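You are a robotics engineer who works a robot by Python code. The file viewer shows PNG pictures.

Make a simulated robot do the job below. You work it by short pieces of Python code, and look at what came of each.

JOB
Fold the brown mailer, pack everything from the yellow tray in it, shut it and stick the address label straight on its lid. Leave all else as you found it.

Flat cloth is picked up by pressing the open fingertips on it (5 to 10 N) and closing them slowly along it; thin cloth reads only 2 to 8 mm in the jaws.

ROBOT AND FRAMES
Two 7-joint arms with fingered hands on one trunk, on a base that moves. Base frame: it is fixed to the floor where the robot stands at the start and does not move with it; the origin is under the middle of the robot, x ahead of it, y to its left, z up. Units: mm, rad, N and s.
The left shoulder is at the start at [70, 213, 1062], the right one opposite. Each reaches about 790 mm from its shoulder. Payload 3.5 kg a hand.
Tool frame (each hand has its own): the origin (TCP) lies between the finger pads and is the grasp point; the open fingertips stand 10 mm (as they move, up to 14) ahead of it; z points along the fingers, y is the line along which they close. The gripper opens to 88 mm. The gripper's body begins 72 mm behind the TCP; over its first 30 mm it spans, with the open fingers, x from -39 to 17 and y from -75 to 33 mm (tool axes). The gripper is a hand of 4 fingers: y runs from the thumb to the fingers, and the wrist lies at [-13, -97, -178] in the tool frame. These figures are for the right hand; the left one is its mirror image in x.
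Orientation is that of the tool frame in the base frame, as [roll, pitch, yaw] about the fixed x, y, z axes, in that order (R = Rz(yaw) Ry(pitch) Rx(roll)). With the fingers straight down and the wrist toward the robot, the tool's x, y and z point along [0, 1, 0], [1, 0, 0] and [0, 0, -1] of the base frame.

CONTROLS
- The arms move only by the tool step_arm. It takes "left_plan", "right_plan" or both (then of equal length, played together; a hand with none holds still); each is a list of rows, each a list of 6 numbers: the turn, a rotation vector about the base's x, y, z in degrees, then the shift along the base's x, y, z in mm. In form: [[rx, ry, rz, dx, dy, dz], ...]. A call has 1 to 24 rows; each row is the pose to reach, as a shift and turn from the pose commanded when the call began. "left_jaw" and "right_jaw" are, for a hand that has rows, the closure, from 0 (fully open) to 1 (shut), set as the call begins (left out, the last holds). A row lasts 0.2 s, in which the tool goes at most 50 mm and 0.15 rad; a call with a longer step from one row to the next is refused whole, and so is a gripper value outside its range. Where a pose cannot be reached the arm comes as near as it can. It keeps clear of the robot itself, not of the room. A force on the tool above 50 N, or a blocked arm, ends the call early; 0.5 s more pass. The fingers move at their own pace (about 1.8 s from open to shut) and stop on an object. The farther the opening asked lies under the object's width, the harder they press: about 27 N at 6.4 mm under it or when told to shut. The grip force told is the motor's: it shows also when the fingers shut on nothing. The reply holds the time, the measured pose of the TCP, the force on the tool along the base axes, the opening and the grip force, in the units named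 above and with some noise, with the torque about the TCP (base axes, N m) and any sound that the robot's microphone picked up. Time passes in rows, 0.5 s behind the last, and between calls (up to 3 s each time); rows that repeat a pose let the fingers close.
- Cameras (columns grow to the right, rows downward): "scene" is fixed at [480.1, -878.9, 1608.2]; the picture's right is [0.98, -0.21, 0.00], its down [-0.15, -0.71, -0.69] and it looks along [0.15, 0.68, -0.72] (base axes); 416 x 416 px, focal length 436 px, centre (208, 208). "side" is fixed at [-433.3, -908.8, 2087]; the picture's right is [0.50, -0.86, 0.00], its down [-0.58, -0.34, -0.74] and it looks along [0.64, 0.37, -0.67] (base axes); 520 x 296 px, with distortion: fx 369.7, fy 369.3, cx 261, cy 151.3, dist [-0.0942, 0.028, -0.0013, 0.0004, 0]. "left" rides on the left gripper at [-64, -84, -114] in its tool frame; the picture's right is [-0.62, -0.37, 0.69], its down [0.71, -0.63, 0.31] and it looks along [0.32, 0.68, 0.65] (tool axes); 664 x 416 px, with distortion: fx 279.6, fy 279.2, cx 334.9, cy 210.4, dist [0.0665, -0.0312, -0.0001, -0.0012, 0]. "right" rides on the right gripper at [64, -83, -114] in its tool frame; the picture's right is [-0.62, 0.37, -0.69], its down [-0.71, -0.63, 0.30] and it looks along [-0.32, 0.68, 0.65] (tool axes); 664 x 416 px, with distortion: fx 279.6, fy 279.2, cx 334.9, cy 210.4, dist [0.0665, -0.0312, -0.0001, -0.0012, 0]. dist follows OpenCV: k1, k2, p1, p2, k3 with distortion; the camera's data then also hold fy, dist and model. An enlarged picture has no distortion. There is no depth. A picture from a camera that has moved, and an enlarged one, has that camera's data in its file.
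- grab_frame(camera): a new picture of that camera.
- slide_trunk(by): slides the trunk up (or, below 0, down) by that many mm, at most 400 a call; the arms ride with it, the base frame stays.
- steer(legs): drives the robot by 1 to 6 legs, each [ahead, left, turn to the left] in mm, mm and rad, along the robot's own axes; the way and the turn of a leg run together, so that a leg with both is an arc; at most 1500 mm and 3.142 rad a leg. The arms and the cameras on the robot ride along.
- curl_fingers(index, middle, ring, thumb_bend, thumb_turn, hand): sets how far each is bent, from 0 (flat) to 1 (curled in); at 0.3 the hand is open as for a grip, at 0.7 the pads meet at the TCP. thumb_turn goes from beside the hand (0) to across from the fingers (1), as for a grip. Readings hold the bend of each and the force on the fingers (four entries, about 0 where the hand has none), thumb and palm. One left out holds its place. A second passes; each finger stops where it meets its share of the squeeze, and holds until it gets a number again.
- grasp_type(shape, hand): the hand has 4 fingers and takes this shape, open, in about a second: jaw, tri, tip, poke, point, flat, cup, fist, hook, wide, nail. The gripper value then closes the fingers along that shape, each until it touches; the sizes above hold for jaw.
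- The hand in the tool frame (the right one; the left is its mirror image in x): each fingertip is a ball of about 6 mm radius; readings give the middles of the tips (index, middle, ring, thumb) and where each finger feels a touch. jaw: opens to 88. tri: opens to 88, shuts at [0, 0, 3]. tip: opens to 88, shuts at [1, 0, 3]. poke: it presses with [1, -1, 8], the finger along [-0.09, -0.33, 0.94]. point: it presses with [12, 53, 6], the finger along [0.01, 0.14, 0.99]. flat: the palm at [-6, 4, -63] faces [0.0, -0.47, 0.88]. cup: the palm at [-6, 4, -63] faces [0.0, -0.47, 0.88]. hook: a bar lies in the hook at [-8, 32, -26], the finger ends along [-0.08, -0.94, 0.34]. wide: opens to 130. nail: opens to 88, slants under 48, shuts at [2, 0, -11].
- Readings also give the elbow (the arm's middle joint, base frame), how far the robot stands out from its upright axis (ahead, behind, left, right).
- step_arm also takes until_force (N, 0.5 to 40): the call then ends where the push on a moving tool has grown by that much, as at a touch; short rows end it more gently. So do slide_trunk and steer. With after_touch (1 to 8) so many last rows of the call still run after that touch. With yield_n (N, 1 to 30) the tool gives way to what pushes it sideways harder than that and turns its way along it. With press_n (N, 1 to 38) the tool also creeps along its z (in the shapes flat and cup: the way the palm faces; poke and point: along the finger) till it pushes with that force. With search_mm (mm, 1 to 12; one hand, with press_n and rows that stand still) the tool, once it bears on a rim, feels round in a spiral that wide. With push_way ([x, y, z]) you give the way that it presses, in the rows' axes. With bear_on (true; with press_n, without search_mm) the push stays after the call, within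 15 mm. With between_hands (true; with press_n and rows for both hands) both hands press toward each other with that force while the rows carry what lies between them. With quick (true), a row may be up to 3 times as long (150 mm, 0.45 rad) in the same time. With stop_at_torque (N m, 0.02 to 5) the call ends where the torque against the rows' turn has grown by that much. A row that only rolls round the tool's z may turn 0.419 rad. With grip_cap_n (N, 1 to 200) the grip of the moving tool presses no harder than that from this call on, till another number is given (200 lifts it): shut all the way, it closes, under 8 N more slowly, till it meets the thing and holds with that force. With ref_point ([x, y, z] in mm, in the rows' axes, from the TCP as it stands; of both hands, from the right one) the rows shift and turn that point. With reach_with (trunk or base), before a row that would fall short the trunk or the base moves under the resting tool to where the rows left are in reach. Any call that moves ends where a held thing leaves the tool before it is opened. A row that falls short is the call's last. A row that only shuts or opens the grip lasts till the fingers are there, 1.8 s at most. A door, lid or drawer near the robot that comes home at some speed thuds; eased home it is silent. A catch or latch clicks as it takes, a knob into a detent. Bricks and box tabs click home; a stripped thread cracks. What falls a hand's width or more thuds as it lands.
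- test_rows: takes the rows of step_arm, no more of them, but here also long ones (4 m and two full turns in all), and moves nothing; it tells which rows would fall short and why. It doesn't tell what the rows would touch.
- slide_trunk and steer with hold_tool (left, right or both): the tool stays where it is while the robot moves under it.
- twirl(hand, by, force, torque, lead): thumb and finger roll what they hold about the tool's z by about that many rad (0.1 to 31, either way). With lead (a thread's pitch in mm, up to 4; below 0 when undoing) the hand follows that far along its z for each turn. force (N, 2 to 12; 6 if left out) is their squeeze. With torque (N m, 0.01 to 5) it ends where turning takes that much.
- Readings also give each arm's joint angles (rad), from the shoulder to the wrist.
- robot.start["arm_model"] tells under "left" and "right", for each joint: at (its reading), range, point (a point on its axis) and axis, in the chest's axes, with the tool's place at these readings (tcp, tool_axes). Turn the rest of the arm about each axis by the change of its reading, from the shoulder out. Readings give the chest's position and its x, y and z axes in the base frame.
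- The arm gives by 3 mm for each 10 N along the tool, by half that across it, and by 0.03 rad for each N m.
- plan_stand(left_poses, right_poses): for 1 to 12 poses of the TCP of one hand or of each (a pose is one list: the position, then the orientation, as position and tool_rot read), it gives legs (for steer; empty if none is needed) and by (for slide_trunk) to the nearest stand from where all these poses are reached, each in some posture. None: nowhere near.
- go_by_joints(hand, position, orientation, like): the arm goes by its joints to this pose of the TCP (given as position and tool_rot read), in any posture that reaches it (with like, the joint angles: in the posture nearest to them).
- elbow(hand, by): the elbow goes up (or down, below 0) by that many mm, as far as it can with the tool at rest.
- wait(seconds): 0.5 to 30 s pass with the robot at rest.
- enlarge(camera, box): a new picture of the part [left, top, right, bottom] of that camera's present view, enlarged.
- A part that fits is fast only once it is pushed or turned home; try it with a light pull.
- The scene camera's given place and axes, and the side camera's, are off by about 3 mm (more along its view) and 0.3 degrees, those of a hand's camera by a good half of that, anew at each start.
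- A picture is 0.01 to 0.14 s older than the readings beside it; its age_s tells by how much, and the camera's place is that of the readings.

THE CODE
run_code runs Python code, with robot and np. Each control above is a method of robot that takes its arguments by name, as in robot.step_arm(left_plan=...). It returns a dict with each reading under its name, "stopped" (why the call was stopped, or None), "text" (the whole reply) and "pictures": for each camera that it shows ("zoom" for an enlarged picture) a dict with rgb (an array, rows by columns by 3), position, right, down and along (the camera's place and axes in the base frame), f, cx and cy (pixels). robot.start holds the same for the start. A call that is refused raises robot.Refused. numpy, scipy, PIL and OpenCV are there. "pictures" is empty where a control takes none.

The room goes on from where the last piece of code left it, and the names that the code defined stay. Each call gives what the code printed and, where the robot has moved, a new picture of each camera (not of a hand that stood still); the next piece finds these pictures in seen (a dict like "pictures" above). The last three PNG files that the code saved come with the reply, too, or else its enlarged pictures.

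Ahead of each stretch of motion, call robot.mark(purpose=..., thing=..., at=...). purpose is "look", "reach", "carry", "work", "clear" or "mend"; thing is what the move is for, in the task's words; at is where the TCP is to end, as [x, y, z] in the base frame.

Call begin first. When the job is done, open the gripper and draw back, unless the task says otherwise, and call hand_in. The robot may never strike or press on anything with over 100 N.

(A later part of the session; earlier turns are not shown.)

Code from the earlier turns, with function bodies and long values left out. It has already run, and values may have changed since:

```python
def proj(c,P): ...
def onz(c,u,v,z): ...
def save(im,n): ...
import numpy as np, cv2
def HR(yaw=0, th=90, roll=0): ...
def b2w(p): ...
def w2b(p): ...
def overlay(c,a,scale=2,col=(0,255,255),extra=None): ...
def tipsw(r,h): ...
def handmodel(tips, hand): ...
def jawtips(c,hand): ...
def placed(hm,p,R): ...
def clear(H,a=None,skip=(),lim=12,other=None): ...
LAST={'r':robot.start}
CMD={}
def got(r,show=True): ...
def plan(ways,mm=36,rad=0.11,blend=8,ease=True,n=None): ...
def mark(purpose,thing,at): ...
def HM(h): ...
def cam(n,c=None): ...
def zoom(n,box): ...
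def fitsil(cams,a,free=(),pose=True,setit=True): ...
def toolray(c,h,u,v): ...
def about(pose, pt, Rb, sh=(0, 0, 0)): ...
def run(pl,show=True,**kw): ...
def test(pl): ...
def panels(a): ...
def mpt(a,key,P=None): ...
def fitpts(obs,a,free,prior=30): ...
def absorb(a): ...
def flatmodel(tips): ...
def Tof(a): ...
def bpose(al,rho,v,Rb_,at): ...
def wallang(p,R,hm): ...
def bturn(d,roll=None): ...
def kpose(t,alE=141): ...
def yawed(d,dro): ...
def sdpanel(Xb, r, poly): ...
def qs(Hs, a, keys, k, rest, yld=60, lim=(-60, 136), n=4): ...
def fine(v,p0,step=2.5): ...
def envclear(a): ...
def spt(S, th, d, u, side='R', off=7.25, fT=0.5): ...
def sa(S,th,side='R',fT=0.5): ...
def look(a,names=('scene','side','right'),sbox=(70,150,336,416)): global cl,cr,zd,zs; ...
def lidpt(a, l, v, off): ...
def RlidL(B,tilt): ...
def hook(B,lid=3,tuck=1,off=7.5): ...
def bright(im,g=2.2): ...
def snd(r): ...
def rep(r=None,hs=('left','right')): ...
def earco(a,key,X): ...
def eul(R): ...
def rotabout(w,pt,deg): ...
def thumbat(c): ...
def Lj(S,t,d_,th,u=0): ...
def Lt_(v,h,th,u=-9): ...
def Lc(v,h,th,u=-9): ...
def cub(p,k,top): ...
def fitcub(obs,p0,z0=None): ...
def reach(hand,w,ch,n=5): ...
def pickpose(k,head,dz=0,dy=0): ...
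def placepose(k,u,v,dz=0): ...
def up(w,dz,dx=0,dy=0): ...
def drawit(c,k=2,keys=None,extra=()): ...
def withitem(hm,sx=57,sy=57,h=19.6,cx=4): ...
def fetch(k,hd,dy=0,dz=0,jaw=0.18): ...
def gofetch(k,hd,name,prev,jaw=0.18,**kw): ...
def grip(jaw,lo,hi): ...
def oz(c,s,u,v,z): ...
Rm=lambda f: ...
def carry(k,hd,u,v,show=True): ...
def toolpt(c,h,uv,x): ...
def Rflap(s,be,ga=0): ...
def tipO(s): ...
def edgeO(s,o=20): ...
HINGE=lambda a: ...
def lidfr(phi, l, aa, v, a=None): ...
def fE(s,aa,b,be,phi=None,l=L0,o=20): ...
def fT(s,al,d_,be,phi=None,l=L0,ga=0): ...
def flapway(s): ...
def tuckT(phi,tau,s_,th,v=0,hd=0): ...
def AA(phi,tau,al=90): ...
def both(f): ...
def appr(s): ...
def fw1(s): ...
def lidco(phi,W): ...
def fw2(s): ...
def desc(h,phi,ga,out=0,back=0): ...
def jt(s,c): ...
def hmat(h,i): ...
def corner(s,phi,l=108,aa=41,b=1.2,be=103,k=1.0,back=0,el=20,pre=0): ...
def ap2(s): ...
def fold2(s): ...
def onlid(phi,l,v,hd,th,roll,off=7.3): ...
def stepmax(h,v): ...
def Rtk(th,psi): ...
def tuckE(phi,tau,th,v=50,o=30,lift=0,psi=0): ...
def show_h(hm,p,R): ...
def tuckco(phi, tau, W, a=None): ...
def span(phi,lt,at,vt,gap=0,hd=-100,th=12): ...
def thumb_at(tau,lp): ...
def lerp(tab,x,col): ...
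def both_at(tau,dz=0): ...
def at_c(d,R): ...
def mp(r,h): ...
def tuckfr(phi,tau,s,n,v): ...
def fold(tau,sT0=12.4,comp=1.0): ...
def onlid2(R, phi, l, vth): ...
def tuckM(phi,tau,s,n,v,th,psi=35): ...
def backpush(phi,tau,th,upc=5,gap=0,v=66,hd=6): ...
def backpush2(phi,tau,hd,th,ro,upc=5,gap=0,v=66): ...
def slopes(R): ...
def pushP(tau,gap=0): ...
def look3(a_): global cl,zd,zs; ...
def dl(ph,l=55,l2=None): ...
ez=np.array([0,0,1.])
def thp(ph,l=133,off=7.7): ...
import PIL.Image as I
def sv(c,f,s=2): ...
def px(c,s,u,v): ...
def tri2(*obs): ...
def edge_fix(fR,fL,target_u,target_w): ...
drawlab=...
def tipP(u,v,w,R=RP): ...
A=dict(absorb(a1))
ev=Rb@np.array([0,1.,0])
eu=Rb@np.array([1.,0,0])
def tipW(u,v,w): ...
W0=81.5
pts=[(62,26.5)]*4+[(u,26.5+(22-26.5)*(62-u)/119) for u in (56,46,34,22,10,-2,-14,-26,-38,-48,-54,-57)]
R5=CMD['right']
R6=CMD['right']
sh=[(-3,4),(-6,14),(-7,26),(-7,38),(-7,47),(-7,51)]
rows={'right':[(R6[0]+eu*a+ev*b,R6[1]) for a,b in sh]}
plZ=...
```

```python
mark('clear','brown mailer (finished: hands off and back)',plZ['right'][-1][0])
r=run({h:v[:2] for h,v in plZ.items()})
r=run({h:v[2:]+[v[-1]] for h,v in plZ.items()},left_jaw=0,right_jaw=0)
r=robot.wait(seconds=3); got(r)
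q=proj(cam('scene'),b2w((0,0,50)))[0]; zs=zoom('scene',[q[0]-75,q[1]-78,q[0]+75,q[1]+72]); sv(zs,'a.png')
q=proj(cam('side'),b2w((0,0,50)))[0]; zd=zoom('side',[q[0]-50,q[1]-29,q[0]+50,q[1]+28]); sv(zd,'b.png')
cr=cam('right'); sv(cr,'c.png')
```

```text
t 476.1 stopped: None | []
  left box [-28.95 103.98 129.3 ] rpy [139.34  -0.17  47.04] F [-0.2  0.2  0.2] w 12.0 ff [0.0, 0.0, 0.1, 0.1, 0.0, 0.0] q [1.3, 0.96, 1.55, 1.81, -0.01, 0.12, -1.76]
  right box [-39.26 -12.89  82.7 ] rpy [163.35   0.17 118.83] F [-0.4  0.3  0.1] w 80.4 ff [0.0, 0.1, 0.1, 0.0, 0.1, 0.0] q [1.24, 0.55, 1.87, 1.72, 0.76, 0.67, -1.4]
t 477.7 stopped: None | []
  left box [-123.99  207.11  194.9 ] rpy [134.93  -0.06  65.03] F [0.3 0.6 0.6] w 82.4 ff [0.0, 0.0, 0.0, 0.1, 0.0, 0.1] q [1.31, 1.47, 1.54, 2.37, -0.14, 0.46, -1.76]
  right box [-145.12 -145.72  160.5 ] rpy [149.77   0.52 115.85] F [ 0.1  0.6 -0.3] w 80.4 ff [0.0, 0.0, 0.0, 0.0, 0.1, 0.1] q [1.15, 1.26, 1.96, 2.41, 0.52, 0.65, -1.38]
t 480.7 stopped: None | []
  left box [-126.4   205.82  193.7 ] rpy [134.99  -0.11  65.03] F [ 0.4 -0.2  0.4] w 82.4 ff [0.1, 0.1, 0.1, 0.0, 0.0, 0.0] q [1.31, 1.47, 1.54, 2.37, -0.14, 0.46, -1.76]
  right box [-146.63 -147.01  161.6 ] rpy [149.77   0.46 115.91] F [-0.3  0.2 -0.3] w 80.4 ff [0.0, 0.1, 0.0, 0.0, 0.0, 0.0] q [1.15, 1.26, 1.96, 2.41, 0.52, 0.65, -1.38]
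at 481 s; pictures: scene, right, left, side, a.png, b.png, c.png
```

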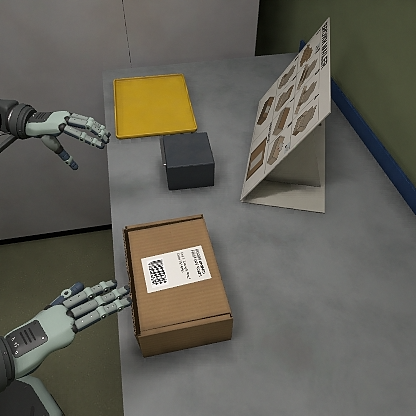

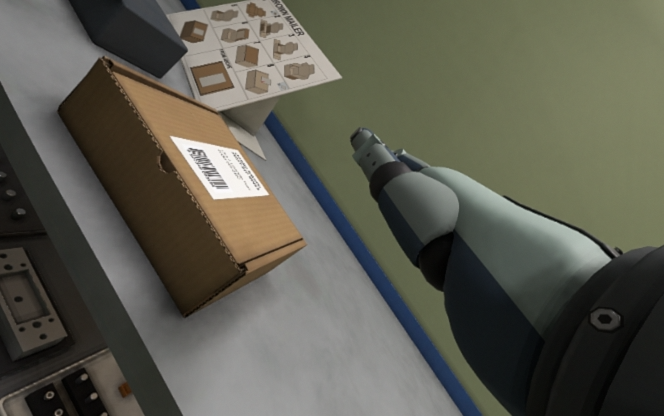

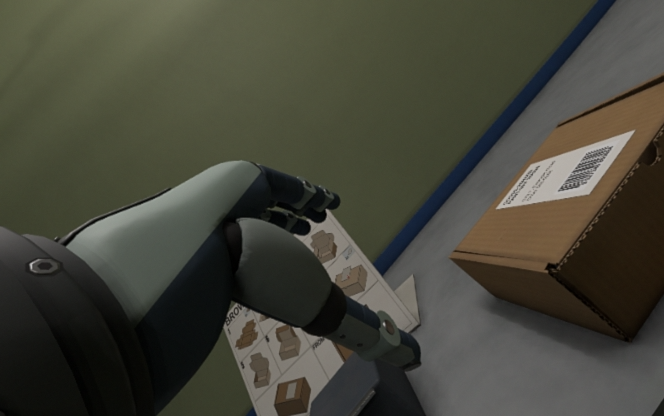

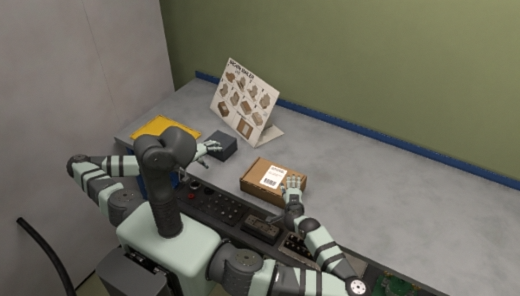

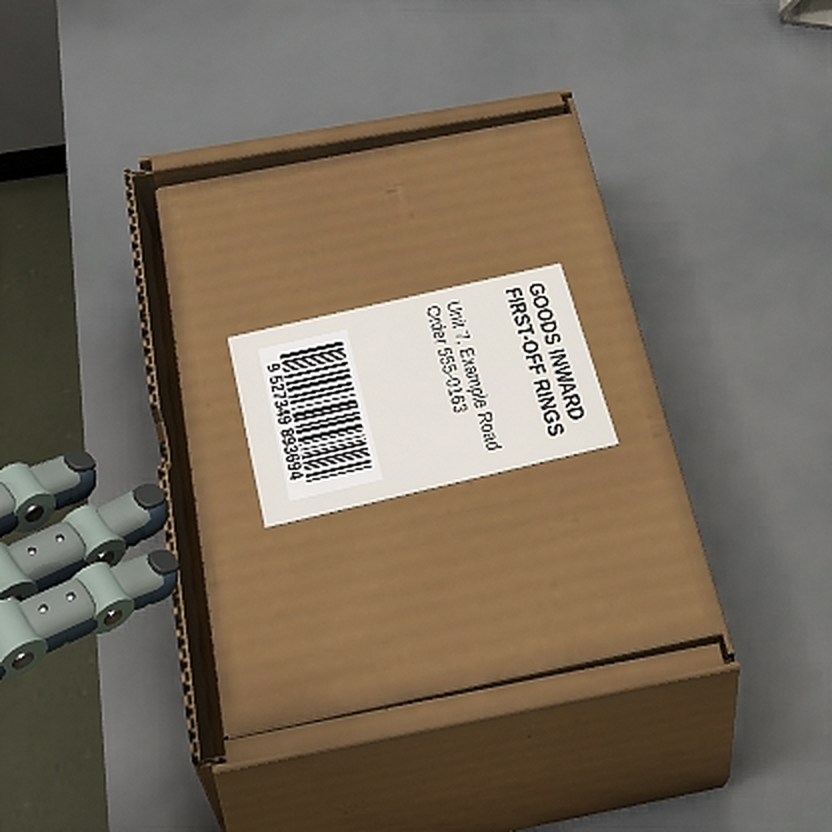

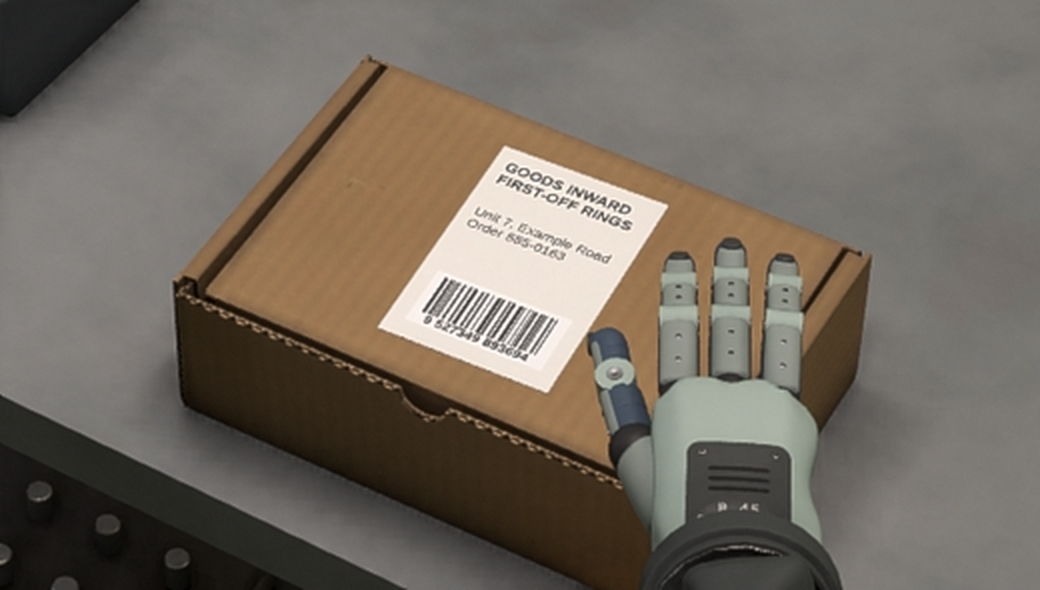

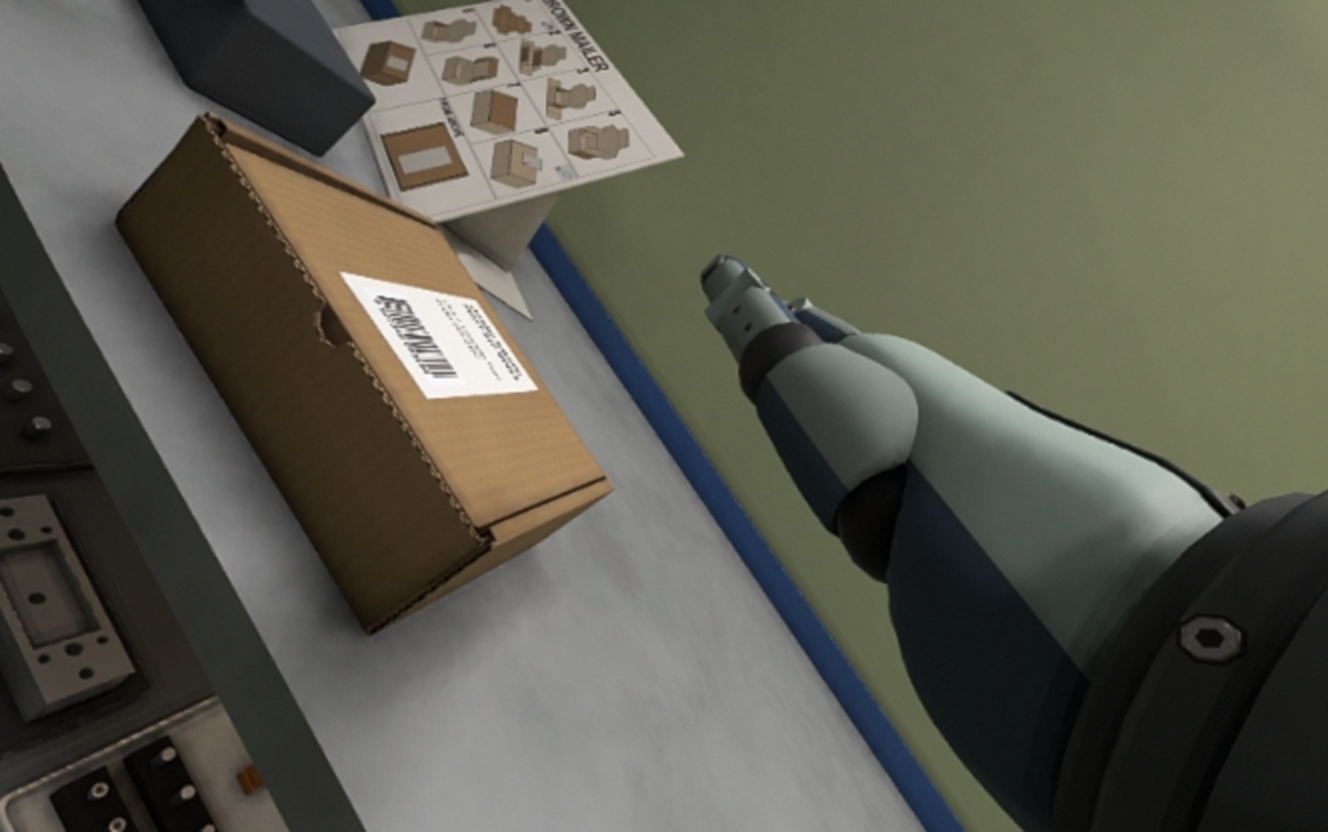

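```python
L_={k:tri2(px(zs,2,*a),px(zd,2,*b))[0] for k,(a,b) in dict(nL=((229,338),(379,328)),nR=((265,527),(548,392)),fR=((619,443),(668,205)),fL=((560,264),(505,146))).items()}
for k,x in L_.items(): print(k,w2b(x).round(1))
zl_=881+73.5
Lb={k:w2b(onz(*px(zs,2,*uv),zl_)) for k,uv in dict(nL=(229,338),nR=(265,527),fR=(619,443),fL=(560,264)).items()}
Db={k:w2b(onz(*px(zs,2,*uv),zl_)) for k,uv in dict(bL=(573,112),bR=(723,636),fR=(223,737),fL=(157,189)).items()}
ang=lambda a,b:np.degrees(np.arctan2(*(b-a)[[1,0]]))
print('label yaw',np.mean([ang(Lb['nL'],Lb['fL']),ang(Lb['nR'],Lb['fR']),ang(Lb['fR'],Lb['fL'])-90,ang(Lb['nR'],Lb['nL'])-90]).round(2),'lid yaw',np.mean([ang(Db['bR'],Db['bL'])-90,ang(Db['fR'],Db['fL'])-90]).round(2))
print('centres',np.mean(list(Lb.values()),0),np.mean(list(Db.values()),0))
s0=robot.start['pictures']['scene']['rgb'] if 'pictures' in robot.start else None
s1=cam('scene')['rgb']
I.fromarray(np.hstack([s0[0:230,90:350],s1[0:230,90:350]])).resize((1300,575),I.LANCZOS).save('a.png')
d0=robot.start['pictures']['side']['rgb']; d1=cam('side')['rgb']
I.fromarray(np.vstack([d0[40:296,100:460],d1[40:296,100:460]])).resize((720,1024),I.LANCZOS).save('b.png')
zl=zoom('left',(440,60,664,350)); sv(zl,'c.png')
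```

```text
nL [-57.1  35.9  72.1]
nR [-54.5 -40.2  73.3]
fR [ 60.  -35.2  75.9]
fL [56.7 40.3 75.9]
label yaw 2.87 lid yaw -0.23
centres [ 1.52  0.89 73.5 ] [ 0.55 -0.41 73.5 ]
at 481 s; pictures: a.png, b.png, c.png
```

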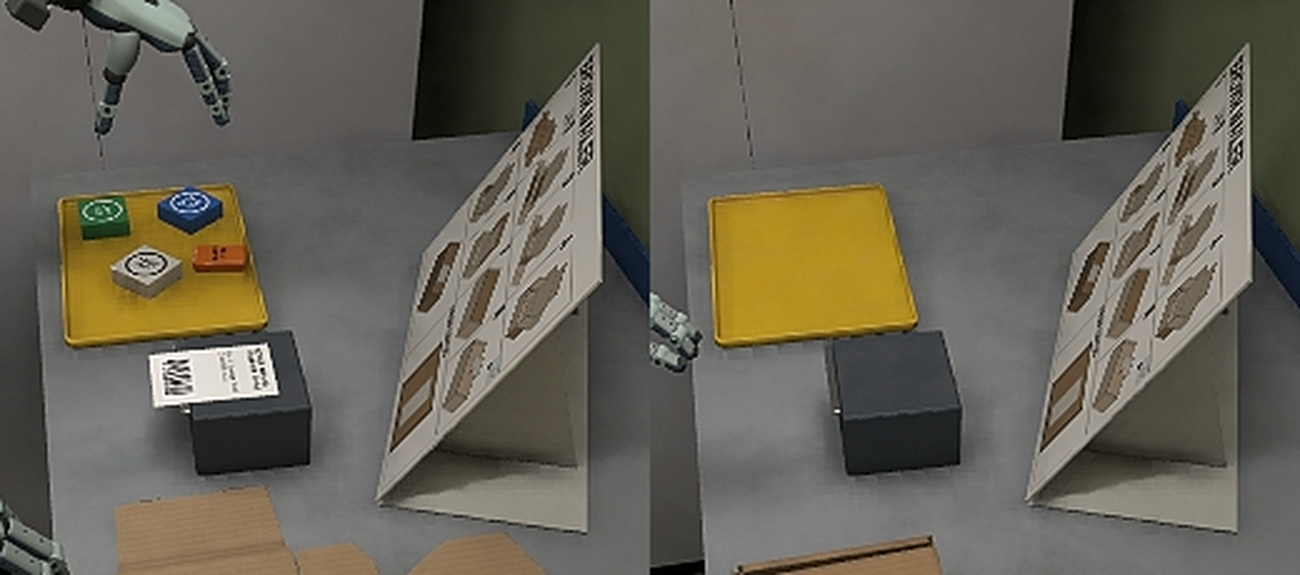

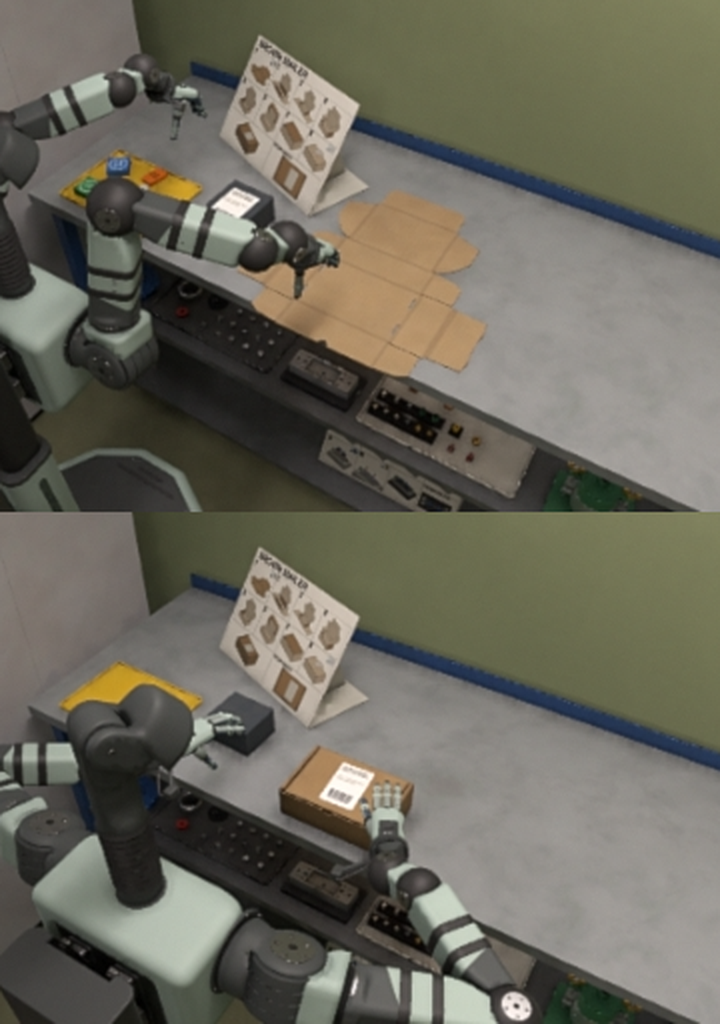

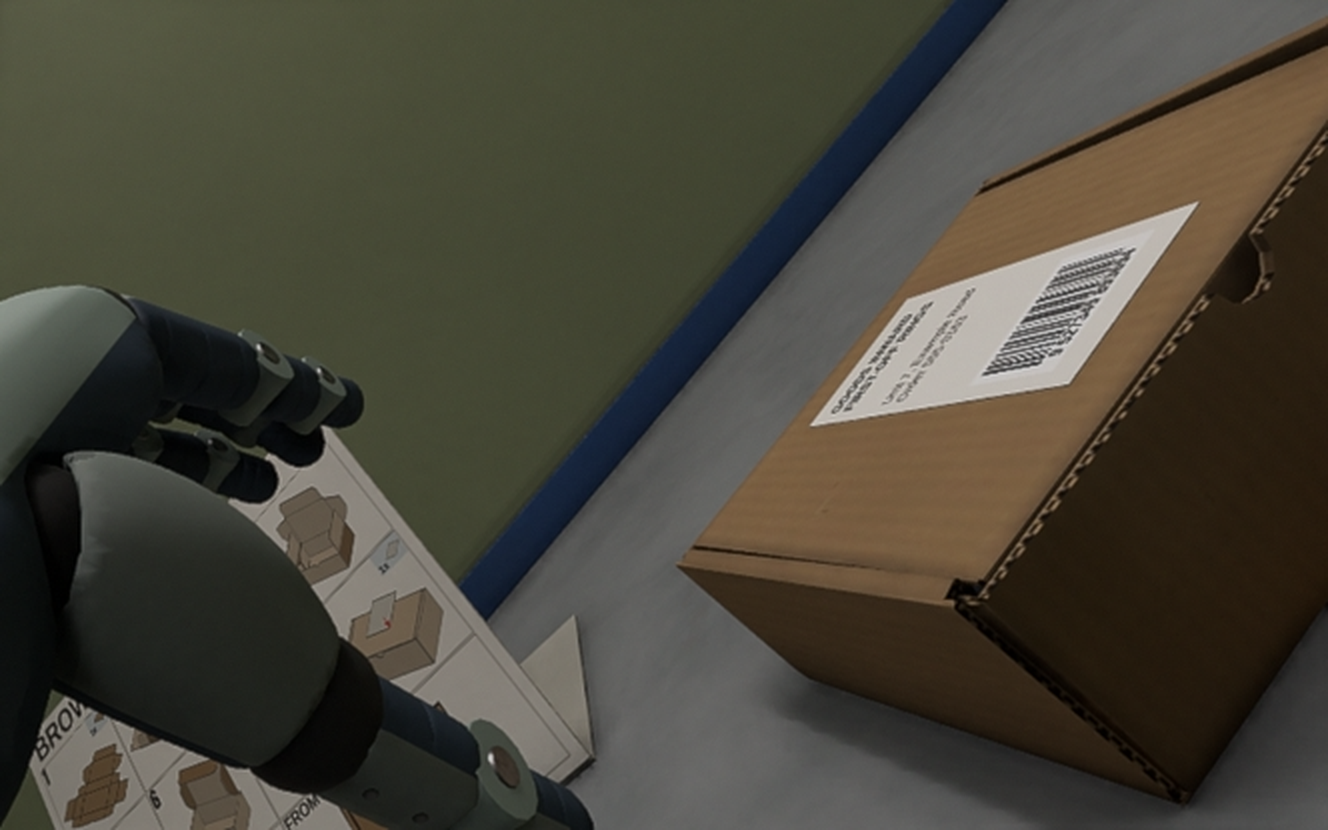

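Request:
hand_in()

```text
Handed in.
```

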